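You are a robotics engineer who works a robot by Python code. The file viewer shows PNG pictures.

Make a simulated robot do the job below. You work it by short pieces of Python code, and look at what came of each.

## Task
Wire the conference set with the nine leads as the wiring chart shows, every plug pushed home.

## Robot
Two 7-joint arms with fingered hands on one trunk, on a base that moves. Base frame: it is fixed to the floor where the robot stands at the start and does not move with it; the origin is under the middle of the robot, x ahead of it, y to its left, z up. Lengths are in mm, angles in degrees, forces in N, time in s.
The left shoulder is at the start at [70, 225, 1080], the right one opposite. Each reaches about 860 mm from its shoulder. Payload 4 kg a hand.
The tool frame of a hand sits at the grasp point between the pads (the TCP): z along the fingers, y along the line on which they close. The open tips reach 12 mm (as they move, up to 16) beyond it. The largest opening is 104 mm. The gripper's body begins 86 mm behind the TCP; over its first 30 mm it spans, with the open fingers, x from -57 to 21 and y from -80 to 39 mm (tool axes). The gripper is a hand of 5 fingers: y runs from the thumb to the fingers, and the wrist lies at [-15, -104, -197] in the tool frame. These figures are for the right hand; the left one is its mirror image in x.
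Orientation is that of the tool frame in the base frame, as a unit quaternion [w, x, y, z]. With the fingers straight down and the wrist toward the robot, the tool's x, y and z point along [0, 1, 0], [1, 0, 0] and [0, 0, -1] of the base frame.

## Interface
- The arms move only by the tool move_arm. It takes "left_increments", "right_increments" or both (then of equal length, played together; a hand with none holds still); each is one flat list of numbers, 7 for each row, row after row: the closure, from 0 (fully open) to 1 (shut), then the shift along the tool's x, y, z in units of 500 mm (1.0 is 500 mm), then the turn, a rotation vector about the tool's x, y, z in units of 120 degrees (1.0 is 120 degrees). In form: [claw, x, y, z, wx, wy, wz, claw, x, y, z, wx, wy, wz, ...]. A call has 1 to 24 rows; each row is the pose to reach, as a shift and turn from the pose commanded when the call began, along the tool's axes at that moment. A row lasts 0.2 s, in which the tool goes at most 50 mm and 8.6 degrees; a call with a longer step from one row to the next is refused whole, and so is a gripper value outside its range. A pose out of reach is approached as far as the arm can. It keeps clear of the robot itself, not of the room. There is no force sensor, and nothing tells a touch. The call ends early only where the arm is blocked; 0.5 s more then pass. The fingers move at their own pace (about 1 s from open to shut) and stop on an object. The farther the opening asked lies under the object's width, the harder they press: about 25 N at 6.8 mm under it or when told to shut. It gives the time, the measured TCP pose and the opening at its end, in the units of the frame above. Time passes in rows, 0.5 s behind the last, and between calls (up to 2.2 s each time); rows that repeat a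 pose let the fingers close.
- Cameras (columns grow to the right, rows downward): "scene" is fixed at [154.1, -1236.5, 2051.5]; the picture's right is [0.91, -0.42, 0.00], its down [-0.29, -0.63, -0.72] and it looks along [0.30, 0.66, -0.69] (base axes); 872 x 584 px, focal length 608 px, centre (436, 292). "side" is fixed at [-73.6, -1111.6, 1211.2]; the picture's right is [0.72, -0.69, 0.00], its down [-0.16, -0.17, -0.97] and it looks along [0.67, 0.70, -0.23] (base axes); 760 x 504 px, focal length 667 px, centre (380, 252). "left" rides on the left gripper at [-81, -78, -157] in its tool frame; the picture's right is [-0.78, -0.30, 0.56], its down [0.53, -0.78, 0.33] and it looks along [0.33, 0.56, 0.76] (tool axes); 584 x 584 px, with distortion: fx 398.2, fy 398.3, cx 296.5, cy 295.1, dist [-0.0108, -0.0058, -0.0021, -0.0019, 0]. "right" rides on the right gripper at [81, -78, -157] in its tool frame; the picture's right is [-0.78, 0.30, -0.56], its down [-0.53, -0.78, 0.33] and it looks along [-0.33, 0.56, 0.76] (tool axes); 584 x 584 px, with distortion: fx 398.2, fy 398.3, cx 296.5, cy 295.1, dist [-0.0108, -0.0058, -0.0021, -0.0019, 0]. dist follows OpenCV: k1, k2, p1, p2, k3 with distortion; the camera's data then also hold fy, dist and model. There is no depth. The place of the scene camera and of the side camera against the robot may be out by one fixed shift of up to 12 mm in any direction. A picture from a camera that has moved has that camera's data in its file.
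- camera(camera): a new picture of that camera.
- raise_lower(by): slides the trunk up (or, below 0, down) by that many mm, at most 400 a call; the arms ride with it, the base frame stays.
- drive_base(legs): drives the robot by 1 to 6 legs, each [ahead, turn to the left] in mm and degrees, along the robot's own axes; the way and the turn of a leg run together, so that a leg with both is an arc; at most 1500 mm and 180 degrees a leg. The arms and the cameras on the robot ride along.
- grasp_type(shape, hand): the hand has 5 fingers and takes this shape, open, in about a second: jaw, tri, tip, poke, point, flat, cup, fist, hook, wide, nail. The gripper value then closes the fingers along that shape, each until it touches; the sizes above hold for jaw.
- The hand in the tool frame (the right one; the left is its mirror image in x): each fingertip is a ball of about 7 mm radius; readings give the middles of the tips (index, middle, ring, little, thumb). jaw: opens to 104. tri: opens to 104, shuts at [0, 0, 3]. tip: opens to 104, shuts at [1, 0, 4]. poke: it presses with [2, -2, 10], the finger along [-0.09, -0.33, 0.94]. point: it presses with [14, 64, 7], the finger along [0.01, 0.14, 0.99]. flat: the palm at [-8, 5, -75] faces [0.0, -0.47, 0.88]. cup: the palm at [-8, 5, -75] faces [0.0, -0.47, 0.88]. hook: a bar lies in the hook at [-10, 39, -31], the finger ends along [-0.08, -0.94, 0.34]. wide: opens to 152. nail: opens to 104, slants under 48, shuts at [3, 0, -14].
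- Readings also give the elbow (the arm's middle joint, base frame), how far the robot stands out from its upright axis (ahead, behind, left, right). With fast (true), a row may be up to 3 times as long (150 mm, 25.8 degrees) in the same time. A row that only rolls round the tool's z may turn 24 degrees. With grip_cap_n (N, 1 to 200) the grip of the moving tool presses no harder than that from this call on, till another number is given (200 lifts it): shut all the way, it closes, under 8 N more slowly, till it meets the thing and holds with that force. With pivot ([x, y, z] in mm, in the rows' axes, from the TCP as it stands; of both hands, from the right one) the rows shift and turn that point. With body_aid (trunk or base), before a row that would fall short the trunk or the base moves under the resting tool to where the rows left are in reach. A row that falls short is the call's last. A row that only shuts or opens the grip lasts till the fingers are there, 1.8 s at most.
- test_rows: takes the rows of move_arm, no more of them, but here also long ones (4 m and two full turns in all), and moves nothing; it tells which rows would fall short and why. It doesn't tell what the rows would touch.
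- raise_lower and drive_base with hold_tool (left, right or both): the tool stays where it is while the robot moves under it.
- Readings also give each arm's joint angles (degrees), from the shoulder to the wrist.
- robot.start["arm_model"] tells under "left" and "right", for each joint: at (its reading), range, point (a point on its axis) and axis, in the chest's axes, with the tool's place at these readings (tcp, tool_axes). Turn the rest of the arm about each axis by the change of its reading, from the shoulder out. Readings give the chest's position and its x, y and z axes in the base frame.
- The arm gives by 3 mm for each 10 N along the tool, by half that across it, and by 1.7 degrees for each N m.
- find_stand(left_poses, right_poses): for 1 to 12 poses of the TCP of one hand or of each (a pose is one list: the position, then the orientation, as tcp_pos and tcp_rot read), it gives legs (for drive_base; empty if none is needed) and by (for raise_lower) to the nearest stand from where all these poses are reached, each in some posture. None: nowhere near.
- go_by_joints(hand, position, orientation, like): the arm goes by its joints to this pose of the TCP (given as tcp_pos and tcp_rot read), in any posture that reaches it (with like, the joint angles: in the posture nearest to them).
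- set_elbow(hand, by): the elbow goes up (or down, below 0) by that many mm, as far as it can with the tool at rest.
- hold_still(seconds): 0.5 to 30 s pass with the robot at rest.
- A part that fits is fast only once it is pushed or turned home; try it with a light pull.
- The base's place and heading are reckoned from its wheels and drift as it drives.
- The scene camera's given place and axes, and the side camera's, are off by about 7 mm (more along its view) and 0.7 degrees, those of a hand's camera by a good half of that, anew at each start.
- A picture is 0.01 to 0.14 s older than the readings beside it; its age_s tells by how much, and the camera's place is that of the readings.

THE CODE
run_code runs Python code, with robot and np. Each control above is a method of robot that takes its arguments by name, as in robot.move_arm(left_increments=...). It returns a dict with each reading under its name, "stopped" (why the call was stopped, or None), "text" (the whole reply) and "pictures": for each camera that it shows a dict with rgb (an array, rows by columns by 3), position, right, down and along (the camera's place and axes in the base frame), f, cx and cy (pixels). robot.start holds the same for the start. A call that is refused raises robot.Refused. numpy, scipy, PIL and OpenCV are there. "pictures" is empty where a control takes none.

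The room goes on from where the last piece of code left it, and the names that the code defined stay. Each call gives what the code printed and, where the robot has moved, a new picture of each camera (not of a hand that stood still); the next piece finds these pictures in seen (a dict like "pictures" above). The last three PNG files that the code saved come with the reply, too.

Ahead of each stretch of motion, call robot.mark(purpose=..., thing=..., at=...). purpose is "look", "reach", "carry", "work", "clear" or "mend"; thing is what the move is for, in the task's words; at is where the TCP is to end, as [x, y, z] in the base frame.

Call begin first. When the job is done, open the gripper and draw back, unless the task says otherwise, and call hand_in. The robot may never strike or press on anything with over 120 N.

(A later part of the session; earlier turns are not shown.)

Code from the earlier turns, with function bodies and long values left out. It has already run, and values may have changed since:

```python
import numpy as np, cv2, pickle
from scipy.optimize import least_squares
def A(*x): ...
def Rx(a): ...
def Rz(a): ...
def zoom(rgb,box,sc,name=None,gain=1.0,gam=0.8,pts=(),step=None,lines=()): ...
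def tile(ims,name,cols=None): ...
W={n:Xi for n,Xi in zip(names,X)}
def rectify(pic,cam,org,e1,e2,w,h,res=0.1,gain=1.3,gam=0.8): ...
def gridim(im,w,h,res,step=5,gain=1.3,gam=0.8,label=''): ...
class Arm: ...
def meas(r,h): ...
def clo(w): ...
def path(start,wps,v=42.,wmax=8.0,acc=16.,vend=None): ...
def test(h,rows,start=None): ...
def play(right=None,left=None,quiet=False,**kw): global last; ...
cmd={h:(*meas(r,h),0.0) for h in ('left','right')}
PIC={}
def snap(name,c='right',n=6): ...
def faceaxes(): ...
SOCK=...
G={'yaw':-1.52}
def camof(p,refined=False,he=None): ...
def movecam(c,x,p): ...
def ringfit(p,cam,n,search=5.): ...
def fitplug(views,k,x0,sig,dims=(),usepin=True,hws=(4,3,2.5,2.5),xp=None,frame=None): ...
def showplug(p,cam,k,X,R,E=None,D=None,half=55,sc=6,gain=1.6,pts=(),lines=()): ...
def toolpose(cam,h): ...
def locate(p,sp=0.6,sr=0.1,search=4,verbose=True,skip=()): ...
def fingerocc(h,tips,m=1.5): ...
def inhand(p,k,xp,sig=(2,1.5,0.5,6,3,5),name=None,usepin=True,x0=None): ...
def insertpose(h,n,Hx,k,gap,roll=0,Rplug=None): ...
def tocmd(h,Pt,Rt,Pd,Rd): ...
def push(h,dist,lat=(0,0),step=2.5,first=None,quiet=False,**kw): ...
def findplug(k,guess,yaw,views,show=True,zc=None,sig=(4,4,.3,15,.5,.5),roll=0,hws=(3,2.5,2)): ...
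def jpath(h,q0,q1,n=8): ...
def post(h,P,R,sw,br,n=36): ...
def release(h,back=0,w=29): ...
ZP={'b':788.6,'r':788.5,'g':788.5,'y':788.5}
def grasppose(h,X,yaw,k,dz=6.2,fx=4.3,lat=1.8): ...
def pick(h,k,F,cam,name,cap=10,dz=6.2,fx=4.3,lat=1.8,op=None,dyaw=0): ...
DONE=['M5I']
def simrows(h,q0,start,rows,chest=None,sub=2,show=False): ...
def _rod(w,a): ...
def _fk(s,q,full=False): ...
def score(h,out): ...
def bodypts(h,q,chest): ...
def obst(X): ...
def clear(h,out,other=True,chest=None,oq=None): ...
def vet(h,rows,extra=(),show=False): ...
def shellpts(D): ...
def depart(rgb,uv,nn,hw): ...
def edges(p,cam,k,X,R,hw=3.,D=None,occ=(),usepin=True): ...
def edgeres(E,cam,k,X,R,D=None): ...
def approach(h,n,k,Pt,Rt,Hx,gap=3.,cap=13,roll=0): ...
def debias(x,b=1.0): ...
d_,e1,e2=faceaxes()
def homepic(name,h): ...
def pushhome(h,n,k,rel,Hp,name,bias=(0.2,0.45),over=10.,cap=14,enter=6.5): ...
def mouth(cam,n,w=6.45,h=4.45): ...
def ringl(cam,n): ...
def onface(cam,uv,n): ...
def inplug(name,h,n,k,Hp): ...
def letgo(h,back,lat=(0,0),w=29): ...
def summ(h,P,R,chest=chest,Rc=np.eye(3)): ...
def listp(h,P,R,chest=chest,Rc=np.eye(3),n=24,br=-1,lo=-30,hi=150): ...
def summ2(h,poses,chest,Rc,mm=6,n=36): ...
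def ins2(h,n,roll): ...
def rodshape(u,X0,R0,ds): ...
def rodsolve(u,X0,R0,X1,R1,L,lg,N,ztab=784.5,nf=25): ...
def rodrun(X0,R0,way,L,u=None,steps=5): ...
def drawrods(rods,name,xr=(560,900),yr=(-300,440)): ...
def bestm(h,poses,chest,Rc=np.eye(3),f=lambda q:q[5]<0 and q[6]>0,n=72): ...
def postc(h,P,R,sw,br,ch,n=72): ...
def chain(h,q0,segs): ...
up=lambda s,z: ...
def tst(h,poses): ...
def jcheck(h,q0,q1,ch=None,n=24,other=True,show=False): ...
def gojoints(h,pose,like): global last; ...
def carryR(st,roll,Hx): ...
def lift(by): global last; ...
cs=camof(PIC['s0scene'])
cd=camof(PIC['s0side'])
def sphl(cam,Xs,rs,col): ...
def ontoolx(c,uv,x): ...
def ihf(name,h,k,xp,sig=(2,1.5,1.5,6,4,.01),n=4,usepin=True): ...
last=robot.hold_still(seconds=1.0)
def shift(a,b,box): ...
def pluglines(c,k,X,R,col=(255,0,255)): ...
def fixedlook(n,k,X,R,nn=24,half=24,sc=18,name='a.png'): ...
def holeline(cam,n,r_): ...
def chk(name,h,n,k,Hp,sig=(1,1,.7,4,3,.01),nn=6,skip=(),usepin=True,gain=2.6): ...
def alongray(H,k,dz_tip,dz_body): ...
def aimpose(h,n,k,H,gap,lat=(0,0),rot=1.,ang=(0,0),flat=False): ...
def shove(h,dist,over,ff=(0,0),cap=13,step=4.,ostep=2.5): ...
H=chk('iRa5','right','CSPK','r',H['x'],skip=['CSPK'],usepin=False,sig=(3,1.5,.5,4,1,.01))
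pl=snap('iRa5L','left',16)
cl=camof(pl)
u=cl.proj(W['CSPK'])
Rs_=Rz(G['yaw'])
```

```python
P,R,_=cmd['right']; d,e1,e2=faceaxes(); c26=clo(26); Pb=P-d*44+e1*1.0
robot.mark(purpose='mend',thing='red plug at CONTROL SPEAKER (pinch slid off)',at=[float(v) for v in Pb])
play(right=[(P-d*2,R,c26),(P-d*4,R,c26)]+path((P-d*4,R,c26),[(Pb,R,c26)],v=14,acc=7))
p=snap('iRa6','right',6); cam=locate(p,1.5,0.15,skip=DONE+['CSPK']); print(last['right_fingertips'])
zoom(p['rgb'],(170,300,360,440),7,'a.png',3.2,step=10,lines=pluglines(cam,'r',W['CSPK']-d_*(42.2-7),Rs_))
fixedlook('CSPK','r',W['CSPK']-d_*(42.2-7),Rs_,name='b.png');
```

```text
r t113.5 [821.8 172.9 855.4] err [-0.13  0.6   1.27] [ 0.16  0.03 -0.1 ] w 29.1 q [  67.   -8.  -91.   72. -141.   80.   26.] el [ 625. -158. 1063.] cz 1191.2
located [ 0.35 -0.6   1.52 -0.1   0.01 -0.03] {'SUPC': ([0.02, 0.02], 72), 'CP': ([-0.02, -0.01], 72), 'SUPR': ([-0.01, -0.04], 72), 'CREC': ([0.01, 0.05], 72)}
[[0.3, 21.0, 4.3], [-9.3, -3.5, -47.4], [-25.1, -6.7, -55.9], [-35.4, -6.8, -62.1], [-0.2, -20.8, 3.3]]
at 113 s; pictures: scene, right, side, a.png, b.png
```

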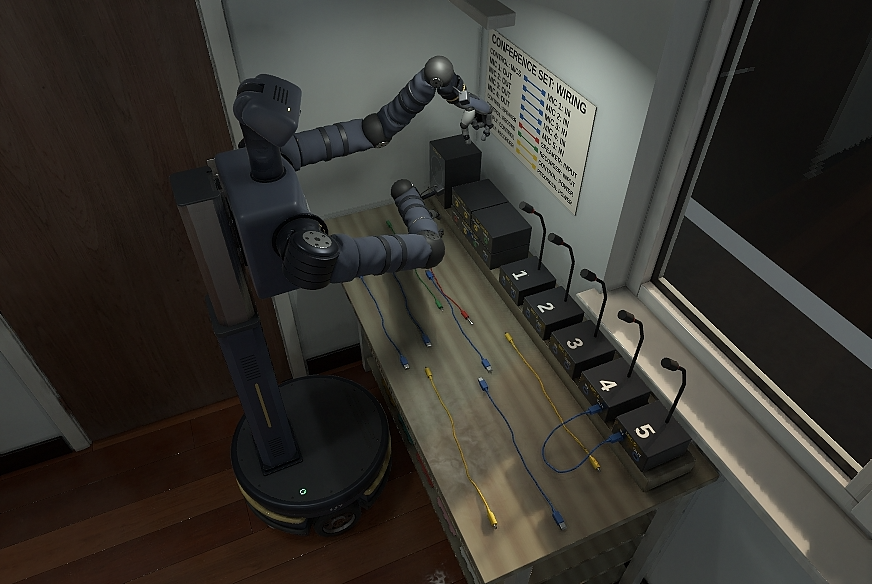

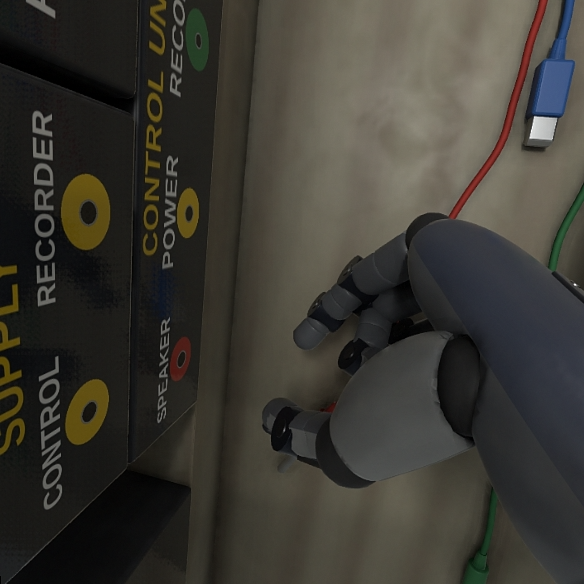

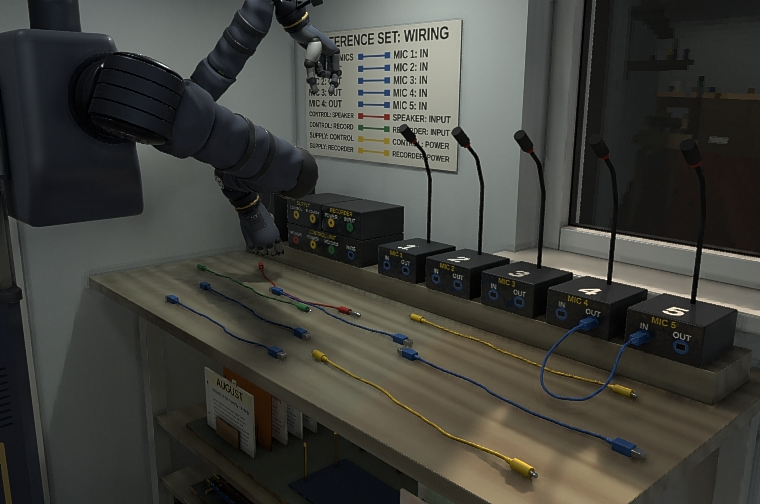

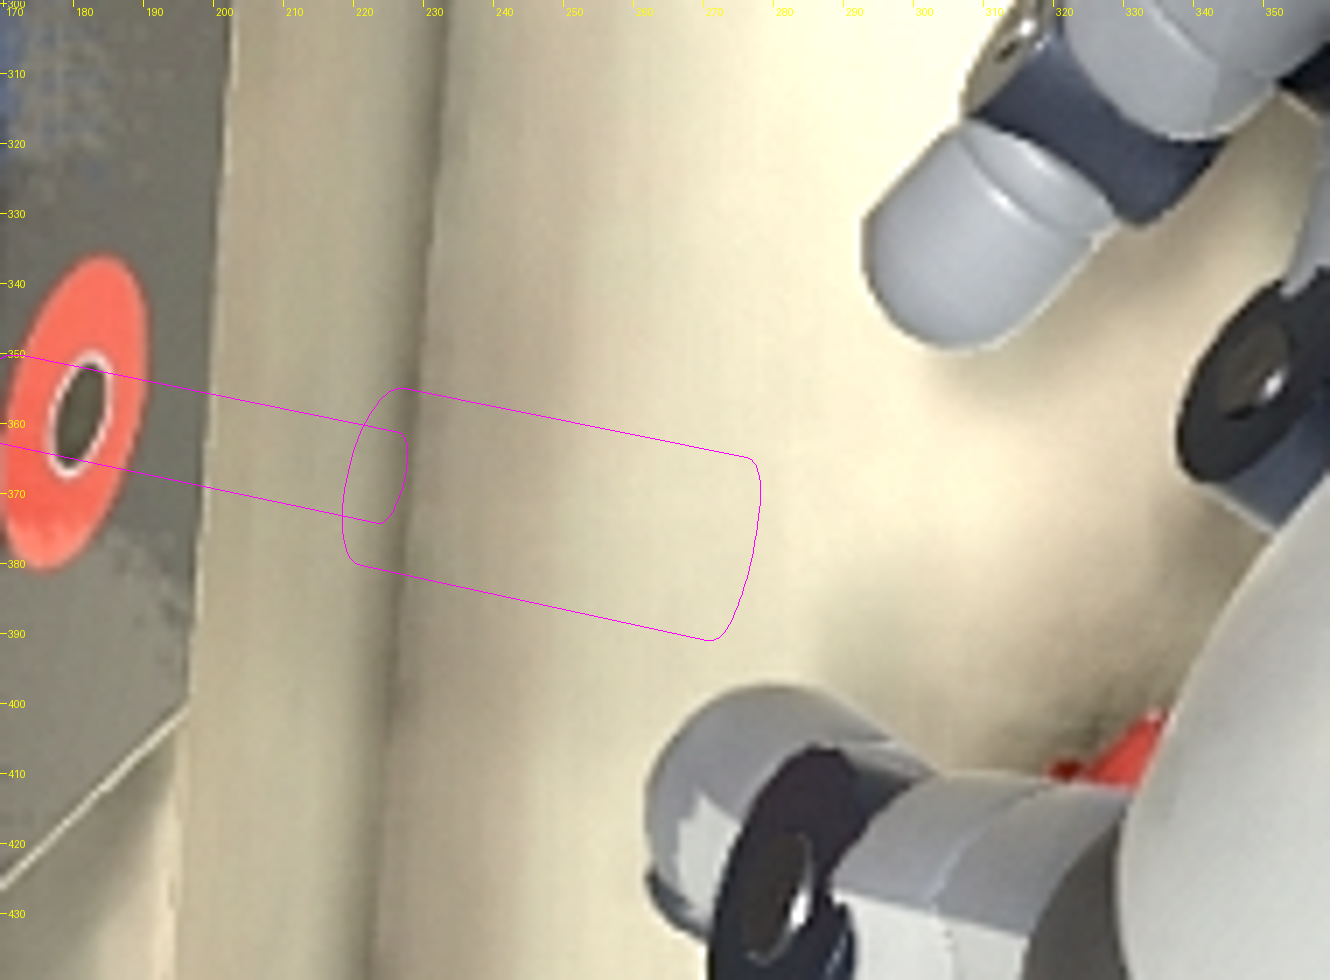

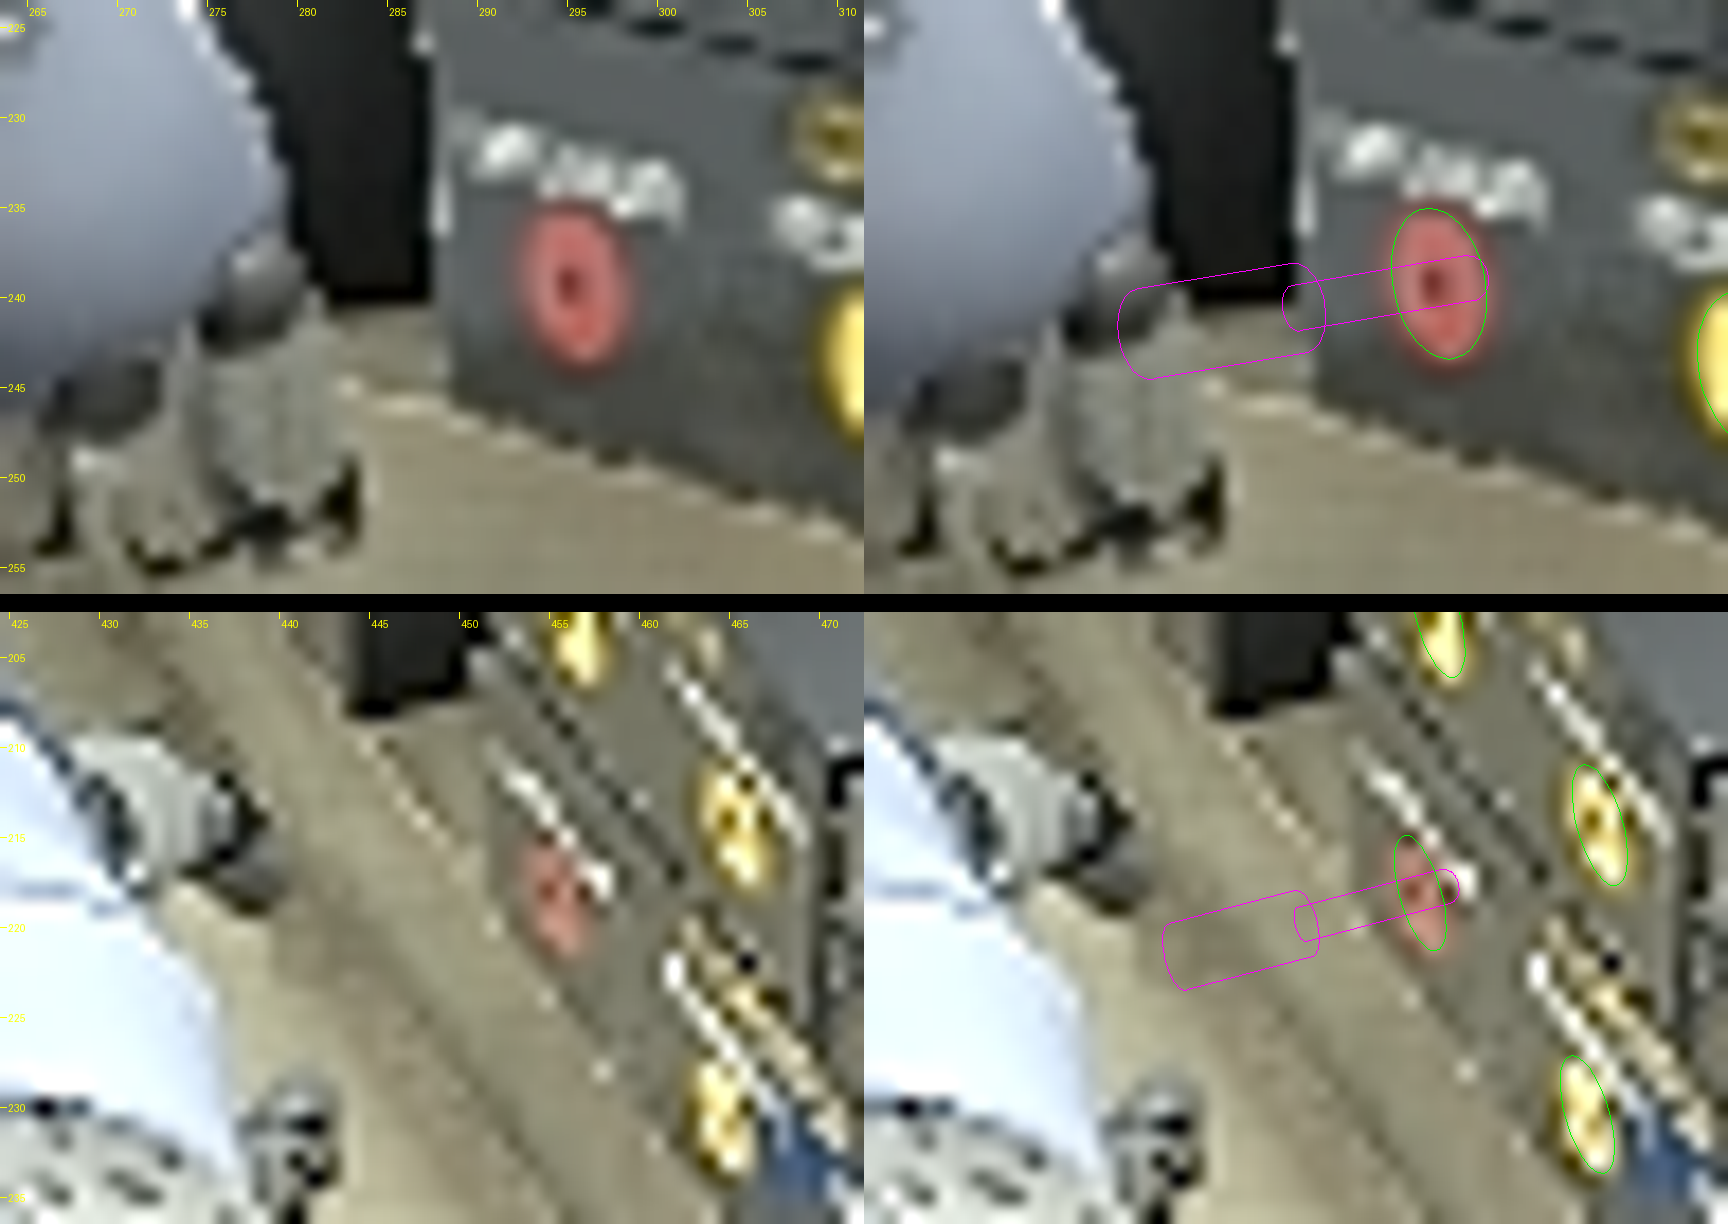

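```python
p5=PIC['iRa5']; c5=camof(p5,True)
for dep in (5,7,9):
    Xf=W['CSPK']-d_*(29.4-dep); print(dep,c5.proj(Xf+Rz(G['yaw'])@Rx(48)@A(0,-5.5,2.5)))
for k in ('i3','i4','i5','i6','i7','i8','i9','j3a','j7','j8','j9','j10'):
    q=PIC[k]; print(k,np.array(q['r']['right_tcp_pos'])-q['cmd'][0],q['cmd'][0])
pl=snap('fRaL','left',12); cl=camof(pl); ps=snap('fRa_s','scene',12); pd=snap('fRa_d','side',12); X0=A(800,205,788)
tile([zoom(q['rgb'],(u[0]-hw,u[1]-hw,u[0]+hw,u[1]+hw),300/hw,None,2.4,step=10,pts=[tuple(u)]) for q,u,hw in ((pl,cl.proj(X0),70),(pd,cd.proj(X0),35),(ps,cs.proj(X0),35),(p,cam.proj(X0),90))],'a.png',2)
```

```text
5 [318.81 373.5 ]
7 [314.58 372.65]
9 [310.38 371.81]
i3 [-1.83  0.32  2.09] [ 831.43 -711.22  862.01]
i4 [-6.94 -1.77  2.39] [ 841.94 -711.03  861.21]
i5 [-4.45 -0.17  1.19] [ 838.45 -710.93  861.21]
i6 [-5.94 -0.8   1.49] [ 844.44 -711.1   861.21]
i7 [-7.44 -0.61  1.69] [ 847.44 -711.19  861.21]
i8 [-0.75  0.48  1.09] [ 836.95 -710.88  861.21]
i9 [ 3.15 -0.43 -0.61] [ 832.95 -710.77  861.21]
j3a [-5.41 -1.04  1.78] [ 835.01 -627.76  861.82]
j7 [-1.78 -0.04  0.11] [ 832.48 -627.06  862.09]
j8 [-8.68 -2.22  4.41] [ 850.98 -627.28  861.59]
j9 [-4.26 -1.8   4.01] [ 848.06 -624.4   858.59]
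j10 [-6.98 -2.56  3.21] [ 853.08 -623.84  858.19]
at 113 s; pictures: a.png
```

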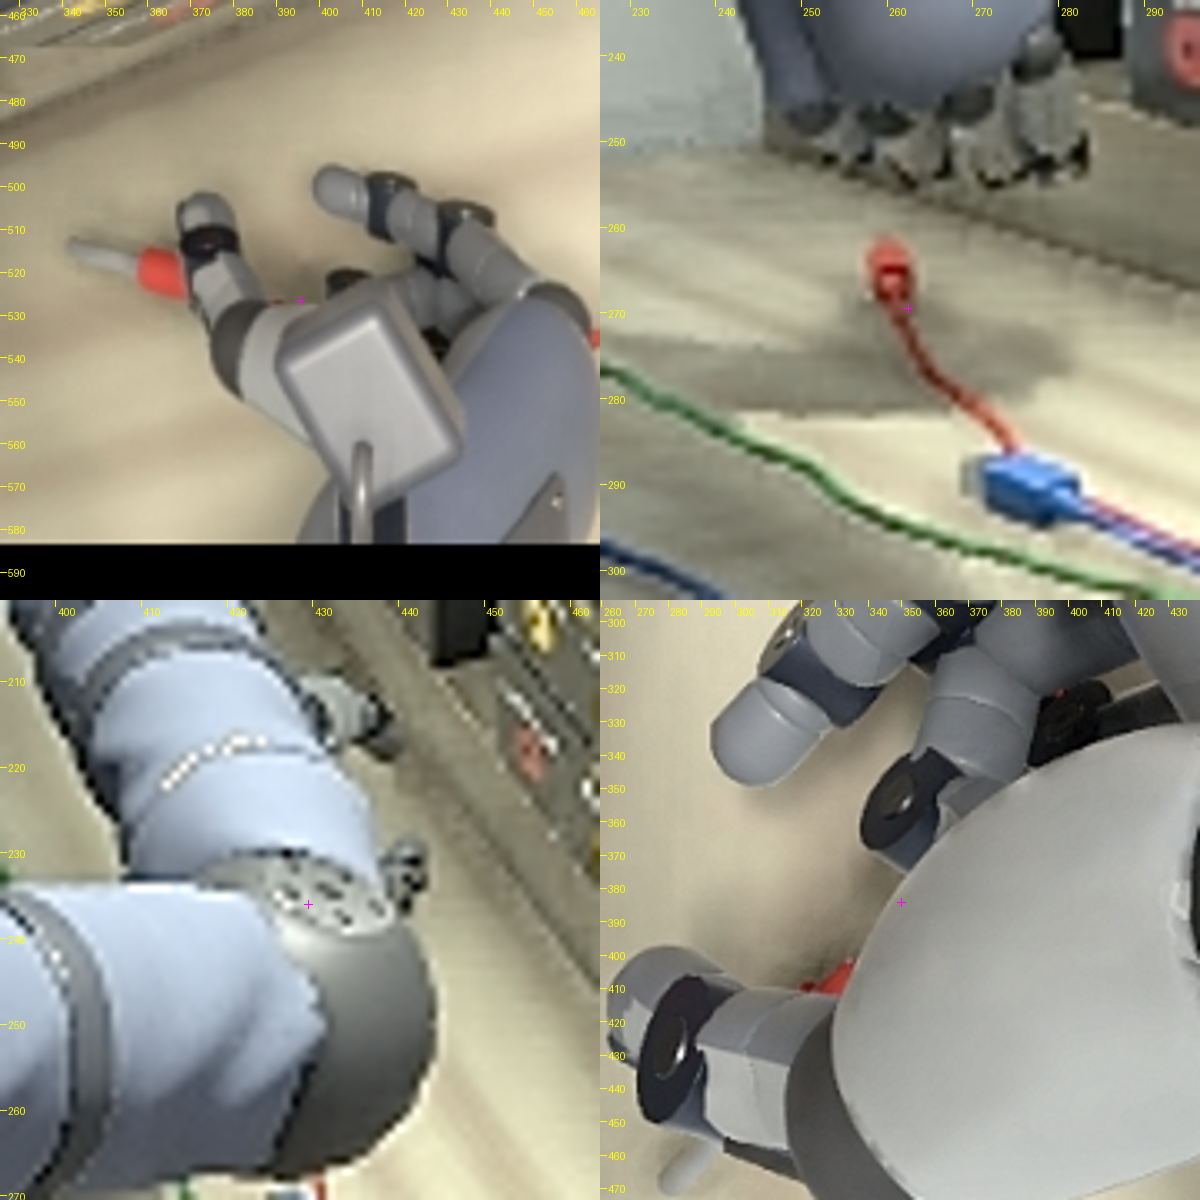

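```python
def locL(p,sp=2.,sr=0.2,graz=0.1,skip=()):
    """locate a camera that sees the face at a grazing angle"""
    p['dpose']=np.zeros(6); p.setdefault('man',{})
    for s_ in (4,0):
        c=camof(p,True); p['rings']={n:f for n in SOCK if n not in skip and (f:=ringfit(p,c,n,s_)) and f['n']>=50 and f['graz']>graz}; ns=list(p['rings'])
        if not ns: break
        X=np.array([W[n] for n in ns]); uv=np.array([p['rings'][n]['uv'] for n in ns])
        so=least_squares(lambda x:np.r_[((movecam(camof(p),x,p).proj(X)-uv)/0.3).ravel(),x/np.r_[[sp]*3,[sr]*3]],p['dpose'],loss='soft_l1',f_scale=2); p['dpose']=so.x
    c=camof(p,True); print('located',p['dpose'],{n:np.round(f['uv']-c.proj(W[n]),2).tolist() for n,f in p['rings'].items()}); return c
cl=locL(pl,skip=DONE+['CSPK'])
Tp=cl.hit(A(340.8,513.2),2,ZP['r']); Bf=cl.hit(A(358,519),2,ZP['r']); T2=cam.hit(A(279.5,468),2,ZP['r']); print(Tp,Bf,T2)
yw=np.degrees(np.arctan2(*(Tp-Bf)[1::-1])); Xc=Bf-Rz(yw)@A(12.8,0,0); print(Xc,yw,cd.proj(Xc),cam.proj(Xc-Rz(yw)@A(23,0,0)))
FXR=2.9+12.8+6.5
Pg,Rg=grasppose('right',Xc,yw,'r',dz=0.6,fx=FXR,lat=2.0); hov=(Pg+Rz(yw)@A(-4,14,48),Rg,clo(20)); ch=np.array(last['chest position'])
r1=path(cmd['right'],[hov],acc=12); r2=path(hov,[(Pg,Rg,clo(20))])
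chain('right',last['right_joint angles'],[('hover',cmd['right'],r1,ch),('down',hov,r2,ch)]); print(test('right',r1+r2)); print(summ('right',Pg,Rg,ch))
```

```text
located [ 0.07 -0.17 -0.63  0.05 -0.03 -0.04] {'SUPC': [-0.17, 0.05], 'CP': [0.07, 0.03], 'SUPR': [0.13, -0.15], 'CREC': [0.19, 0.06], 'RECP': [-0.15, 0.09], 'CMIC': [-0.04, -0.14], 'RECI': [-0.02, 0.04]}
[840.72 277.46 788.4 ] [825.55 254.24 788.4 ] [839.88 274.58 788.4 ]
[818.54 243.53 788.4 ] 56.83049145042133 [259.93 265.02] [336.9  410.65]
hover 13 rows q [  78.  -18. -117.   72. -149.   72.  -19.] el [ 629. -106. 1118.] err 0.0 m 5 mend 5 step 5 el 1065 {'table': (44, 12, 1)}
down 4 rows q [  72.  -19. -121.   63. -152.   66.  -18.] el [ 617.  -99. 1088.] err 0.0 m 4 mend 4 step 3 el 1088 {'table': (-4, 3, 1)}
every row is in reach
pos 20..25 95..100 | neg 20..100
at 113 s; pictures: scene, side
```

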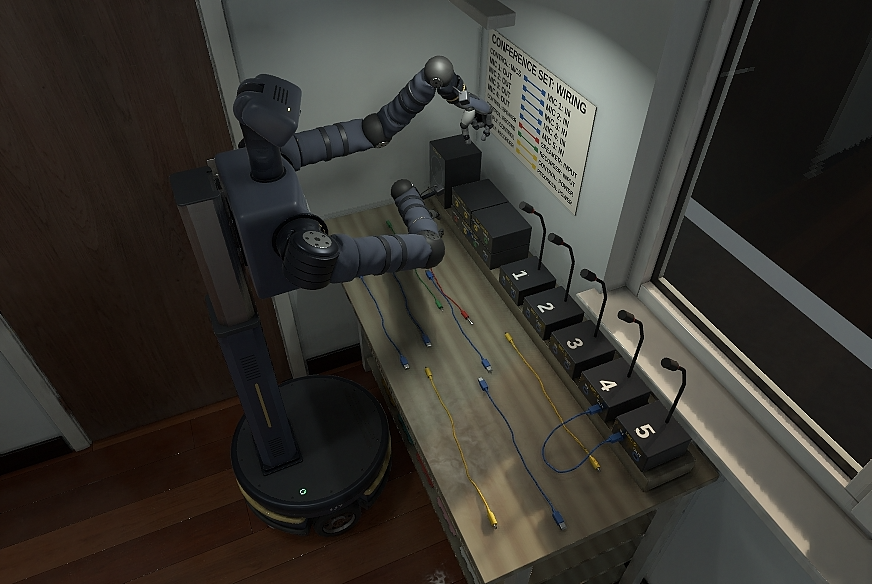

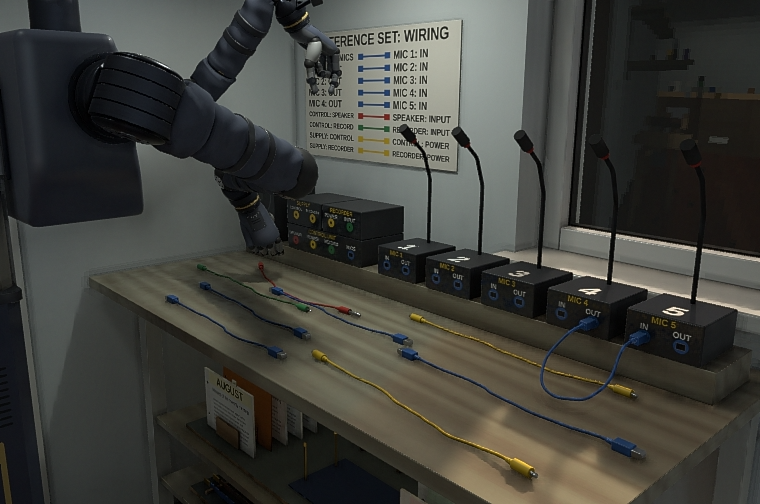

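```python
hov=(Pg+Rz(yw)@A(-3,10,34),Rg,clo(20)); r1=path(cmd['right'],[hov],acc=12)
robot.mark(purpose='mend',thing='red lead, first plug (fell out of the socket)',at=[float(v) for v in Pg])
play(right=r1)
p=snap('hRa2','right',8); cam=locate(p,1.5,0.15,skip=DONE); occ=fingerocc('right',last['right_fingertips'])
F=findplug('r',Xc,yw,[(p,cam,occ)],show=False,zc=ZP['r'],sig=(4,4,.1,15,.3,.01)); F=fitplug([(p,cam,occ)],'r',F['x'],(4,4,.1,15,.3,.01),hws=(2.5,2,2)); print(F['x'],F['mad'])
rect=rectify(p,cam,F['X']-F['R'][:,0]*12.8,F['R'][:,0],F['R'][:,1],50,24,0.04)
tile([showplug(p,cam,'r',F['X'],F['R'],F['Es'][0],half=75,sc=4),gridim(rect,50,24,0.04,gain=2.2)],'a.png',1)
```

```text
r t116.4 [798.2 227.3 824. ] err [0.14 0.49 1.  ] [-0.12 -0.   -0.04] w 22.7 q [  64.  -14. -103.   69. -164.   75.  -31.] el [ 609. -128. 1050.] cz 1194.0
located [ 0.56 -0.21 -0.1  -0.    0.01  0.02] {'SPK': ([-0.05, 0.01], 72), 'CSPK': ([0.09, -0.09], 72), 'SUPC': ([-0.03, 0.02], 72), 'CP': ([0.04, -0.01], 72), 'SUPR': ([-0.04, 0.08], 72), 'CREC': ([0.18, -0.12], 41)}
plug [818.34 240.24 788.41  58.78  -0.     0.  ] sd [0.09 0.08 0.1  0.51 0.3  0.01] mad 0.07
[818.35 240.25 788.41  59.58  -0.02   0.  ] 0.09792293396847758
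at 116 s; pictures: scene, right, side, a.png
```

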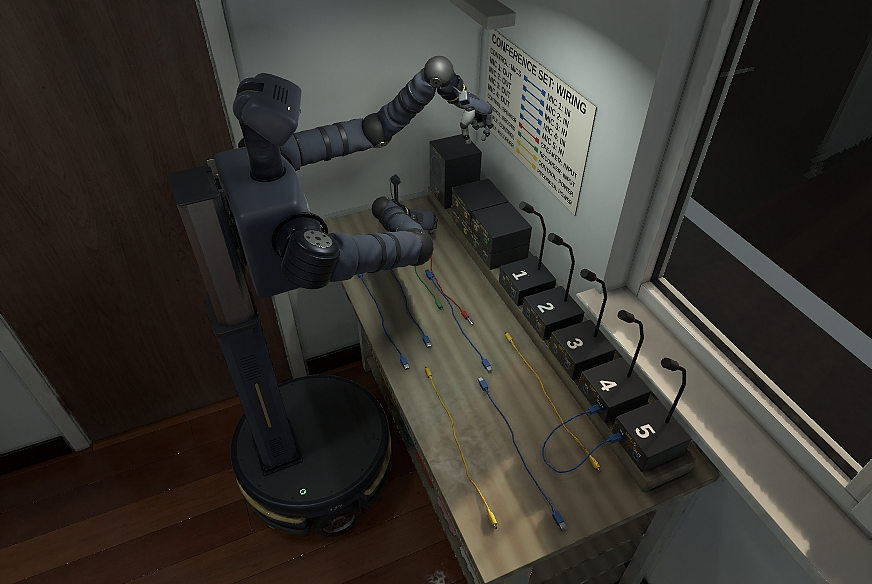

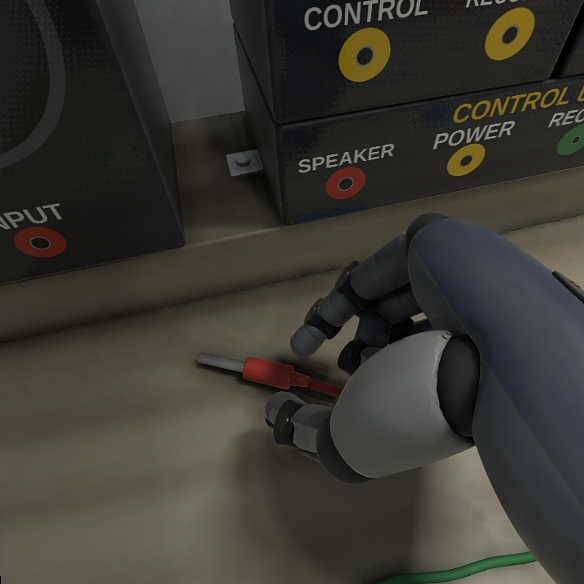

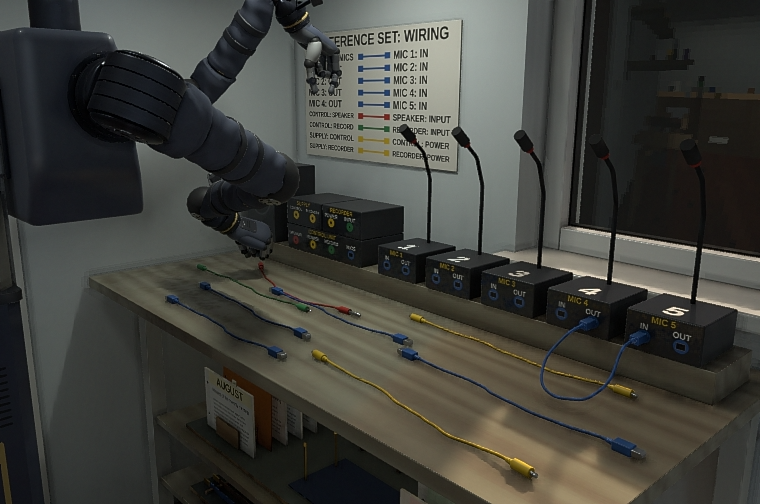

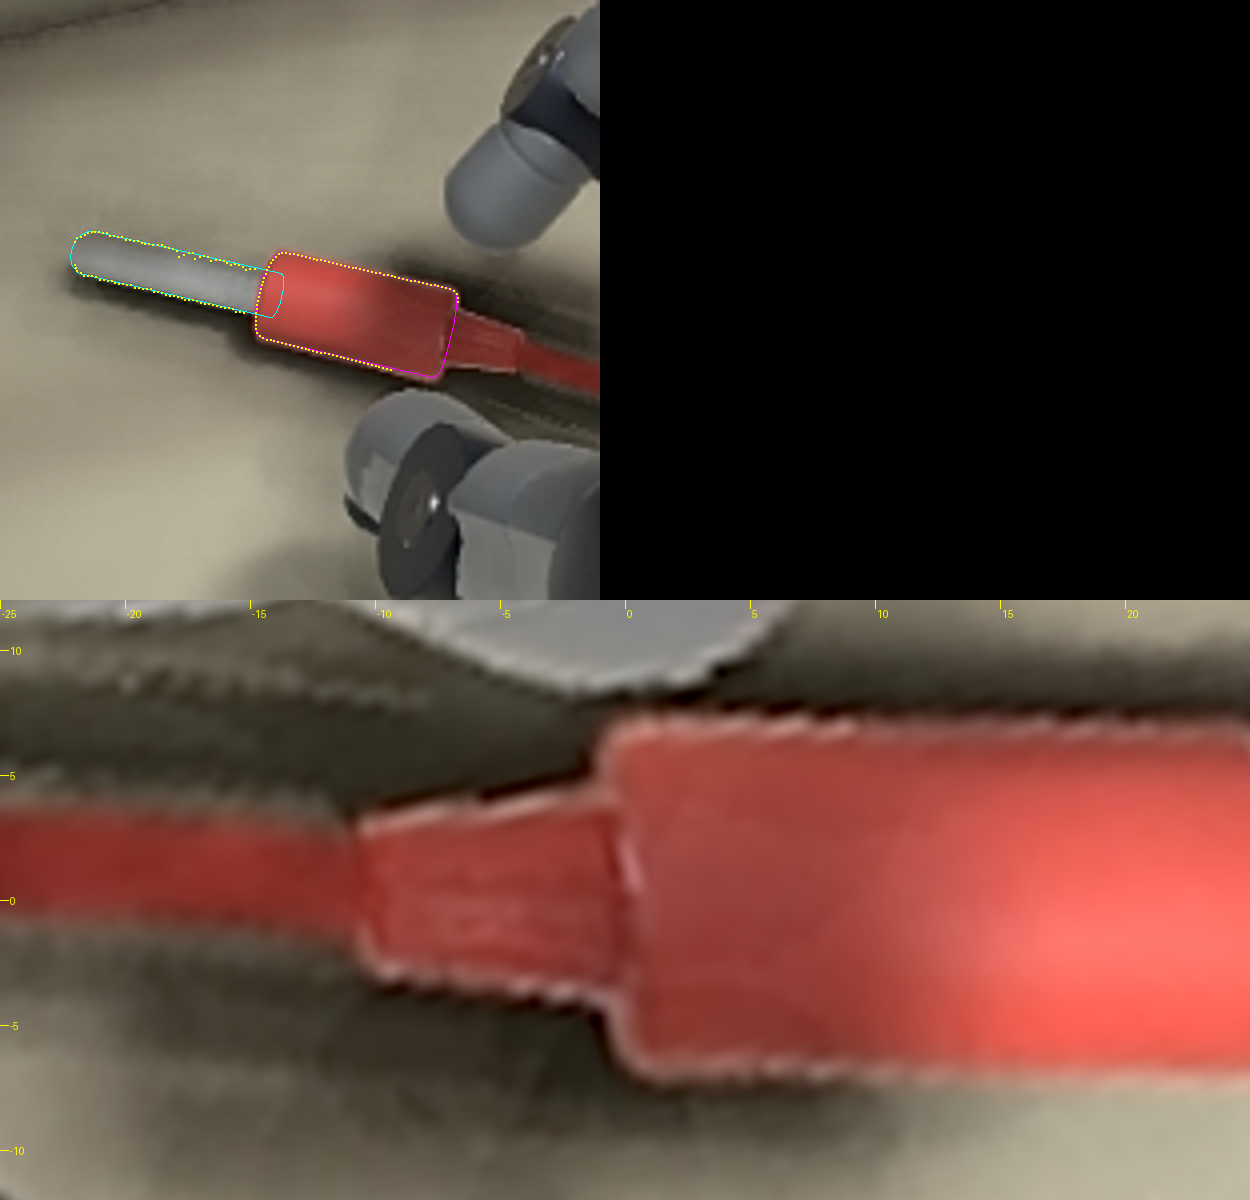

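```python
def neckpick(h,k,F,cam,name,op=clo(20),dz=1.4,fx=22.5,lat=1.5,cap=7.5):
    Pt,Rt=toolpose(cam,h); Pg,Rg=grasppose(h,F['X'],F['x'][3],k,dz,fx,lat); Pc,Rc,_=tocmd(h,Pt,Rt,Pg,Rg); u=cmd[h][0]-Pc
    rows=path(cmd[h],[(Pc+u*A(.1,.1,.42),Rc,op),(Pc,Rc,op)],v=20,acc=10,vend=3.5); tt=test(h,rows)
    if 'every' not in tt: print(tt); return None
    play(**{h:rows+[(Pc,Rc,op),(Pc,Rc,1.0)]},grip_cap_n=cap); print(last[h+'_fingertips'][0],last[h+'_fingertips'][4])
    p=snap(name,h,4); c=locate(p,1.2,0.12,skip=DONE); Pt2,Rt2=toolpose(c,h); sg=1 if h=='right' else -1; print('true-target',Pt2-Pg)
    H=inhand(p,k,[fx,sg*2.,ZP[k]-Pt2[2],0,0,0],sig=(2,2,.4,6,1.5,.01)); tile([H['im'],zoom(p['rgb'],(230,320,350,440) if h=='right' else (243,320,363,440),6,None,2.6)],'a.png'); return H
H0=neckpick('right','r',F,cam,'gRa6')
```

```text
r t118.4 [808.3 220.9 791.9] err [-0.23  2.08  2.18] [ 0.14  0.04 -0.11] w 2.7 q [  65.  -13. -108.   65. -164.   68.  -29.] el [ 610. -129. 1052.] cz 1192.4
[0.5, 8.8, 5.1] [2.2, -11.8, 3.9]
located [ 0.1  -0.48  0.53 -0.03 -0.    0.01] {'CSPK': ([-0.01, -0.02], 72), 'CP': ([0.0, 0.03], 72)}
true-target [-0.84  0.87  1.98]
in hand [22.25  1.95 -3.25 -0.44 -0.13 -0.  ] sd [0.17 0.17 0.37 0.38 0.83 0.01] mad 0.08 192 tip [64.45  1.63 -3.35]
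at 119 s; pictures: scene, right, side, a.png
```

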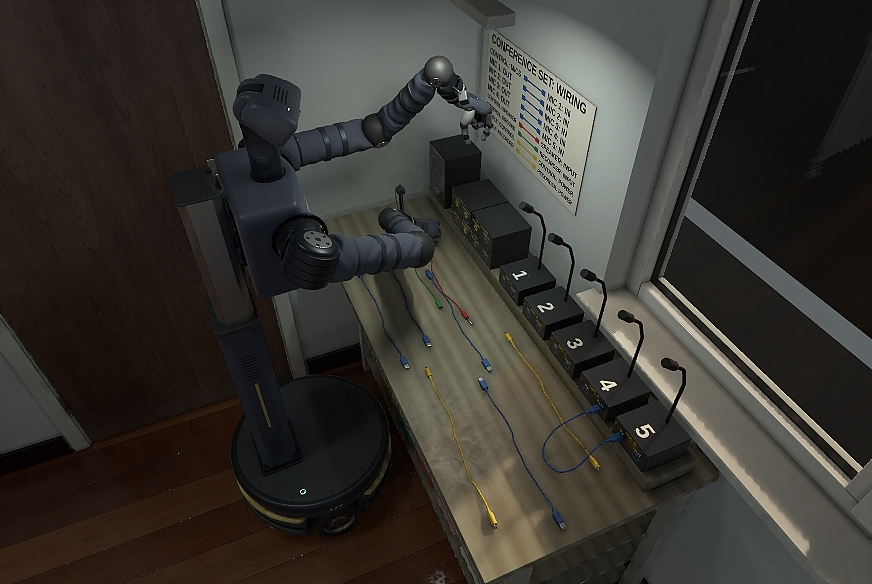

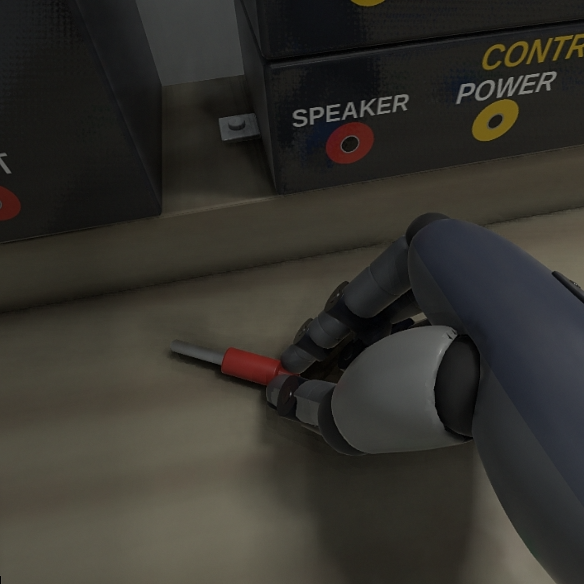

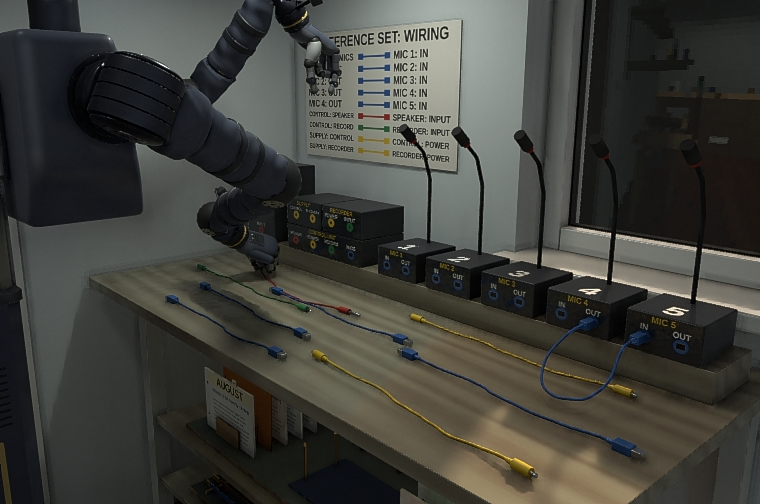

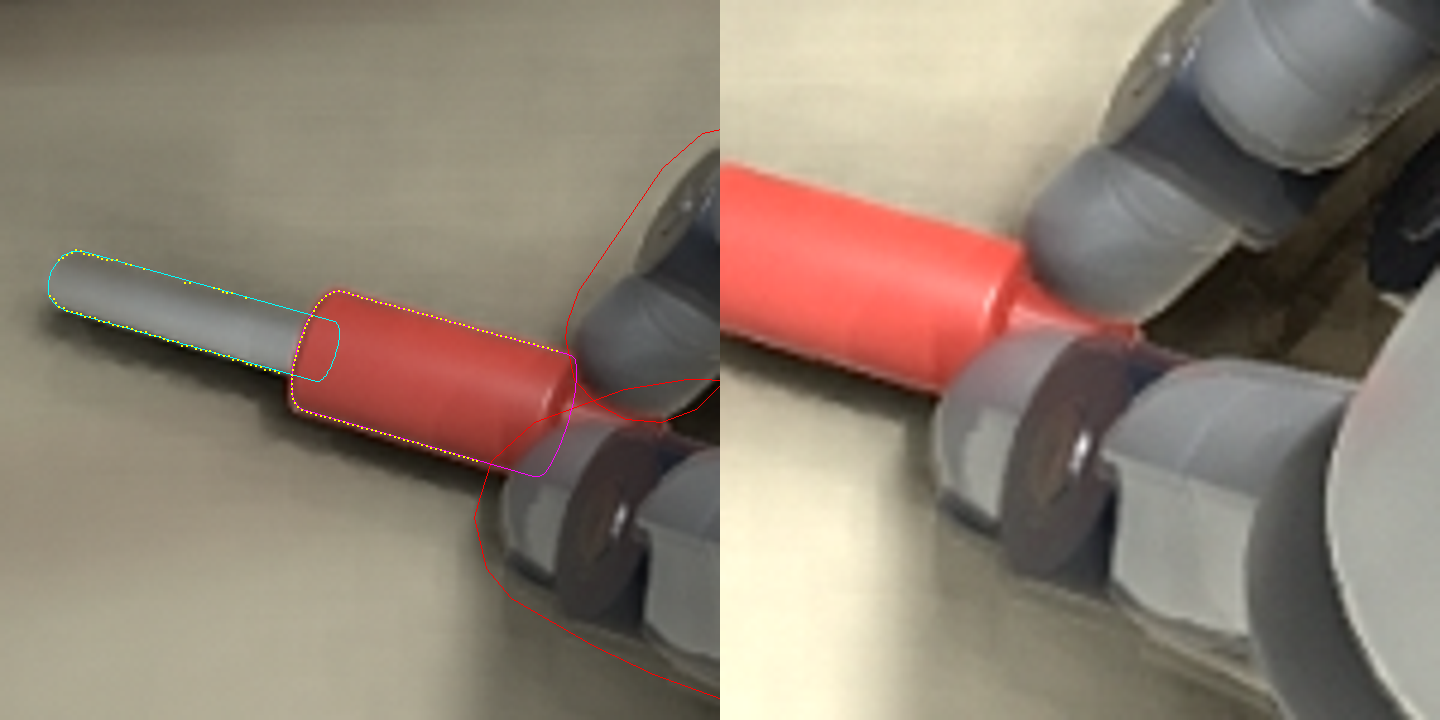

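```python
P,R,_=cmd['right']
robot.mark(purpose='carry',thing='red lead to CONTROL SPEAKER',at=[float(v) for v in insertpose('right','CSPK',H0['x'],'r',15,40)[0]])
play(right=[(P+A(0,0,5),R,1.),(P+A(-1,-1,12),R,1.),(P+A(-3,-3,21),R,1.)],grip_cap_n=7.5)
H1=ihf('gRa7','right','r',H0['x'],sig=(2,1.5,1,6,8,.01))
pd=snap('gRa7_d','side',6); u=cd.proj(meas(last,'right')[0])
tile([H1['im'],zoom(PIC['gRa7']['rgb'],(230,320,350,440),6,None,2.6),zoom(pd['rgb'],(u[0]-30,u[1]-30,u[0]+30,u[1]+30),12,None,2.2)],'b.png')
```

```text
r t119.9 [804.9 216.8 810.2] err [-0.63  0.98 -0.52] [ 0.06  0.04 -0.29] w 0.1 q [  66.  -12. -106.   70. -164.   71.  -30.] el [ 617. -140. 1058.] cz 1192.7
t 119.9 w 0.1 [1.5, 2.6, 3.9] [0.4, -5.1, 3.2]
in hand [23.36  5.99 -5.3   0.53 -7.57  0.  ] sd [0.36 0.33 0.92 0.39 0.91 0.01] mad 0.20 198 tip [ 65.19   6.38 -10.86]
at 120 s; pictures: scene, right, side
```

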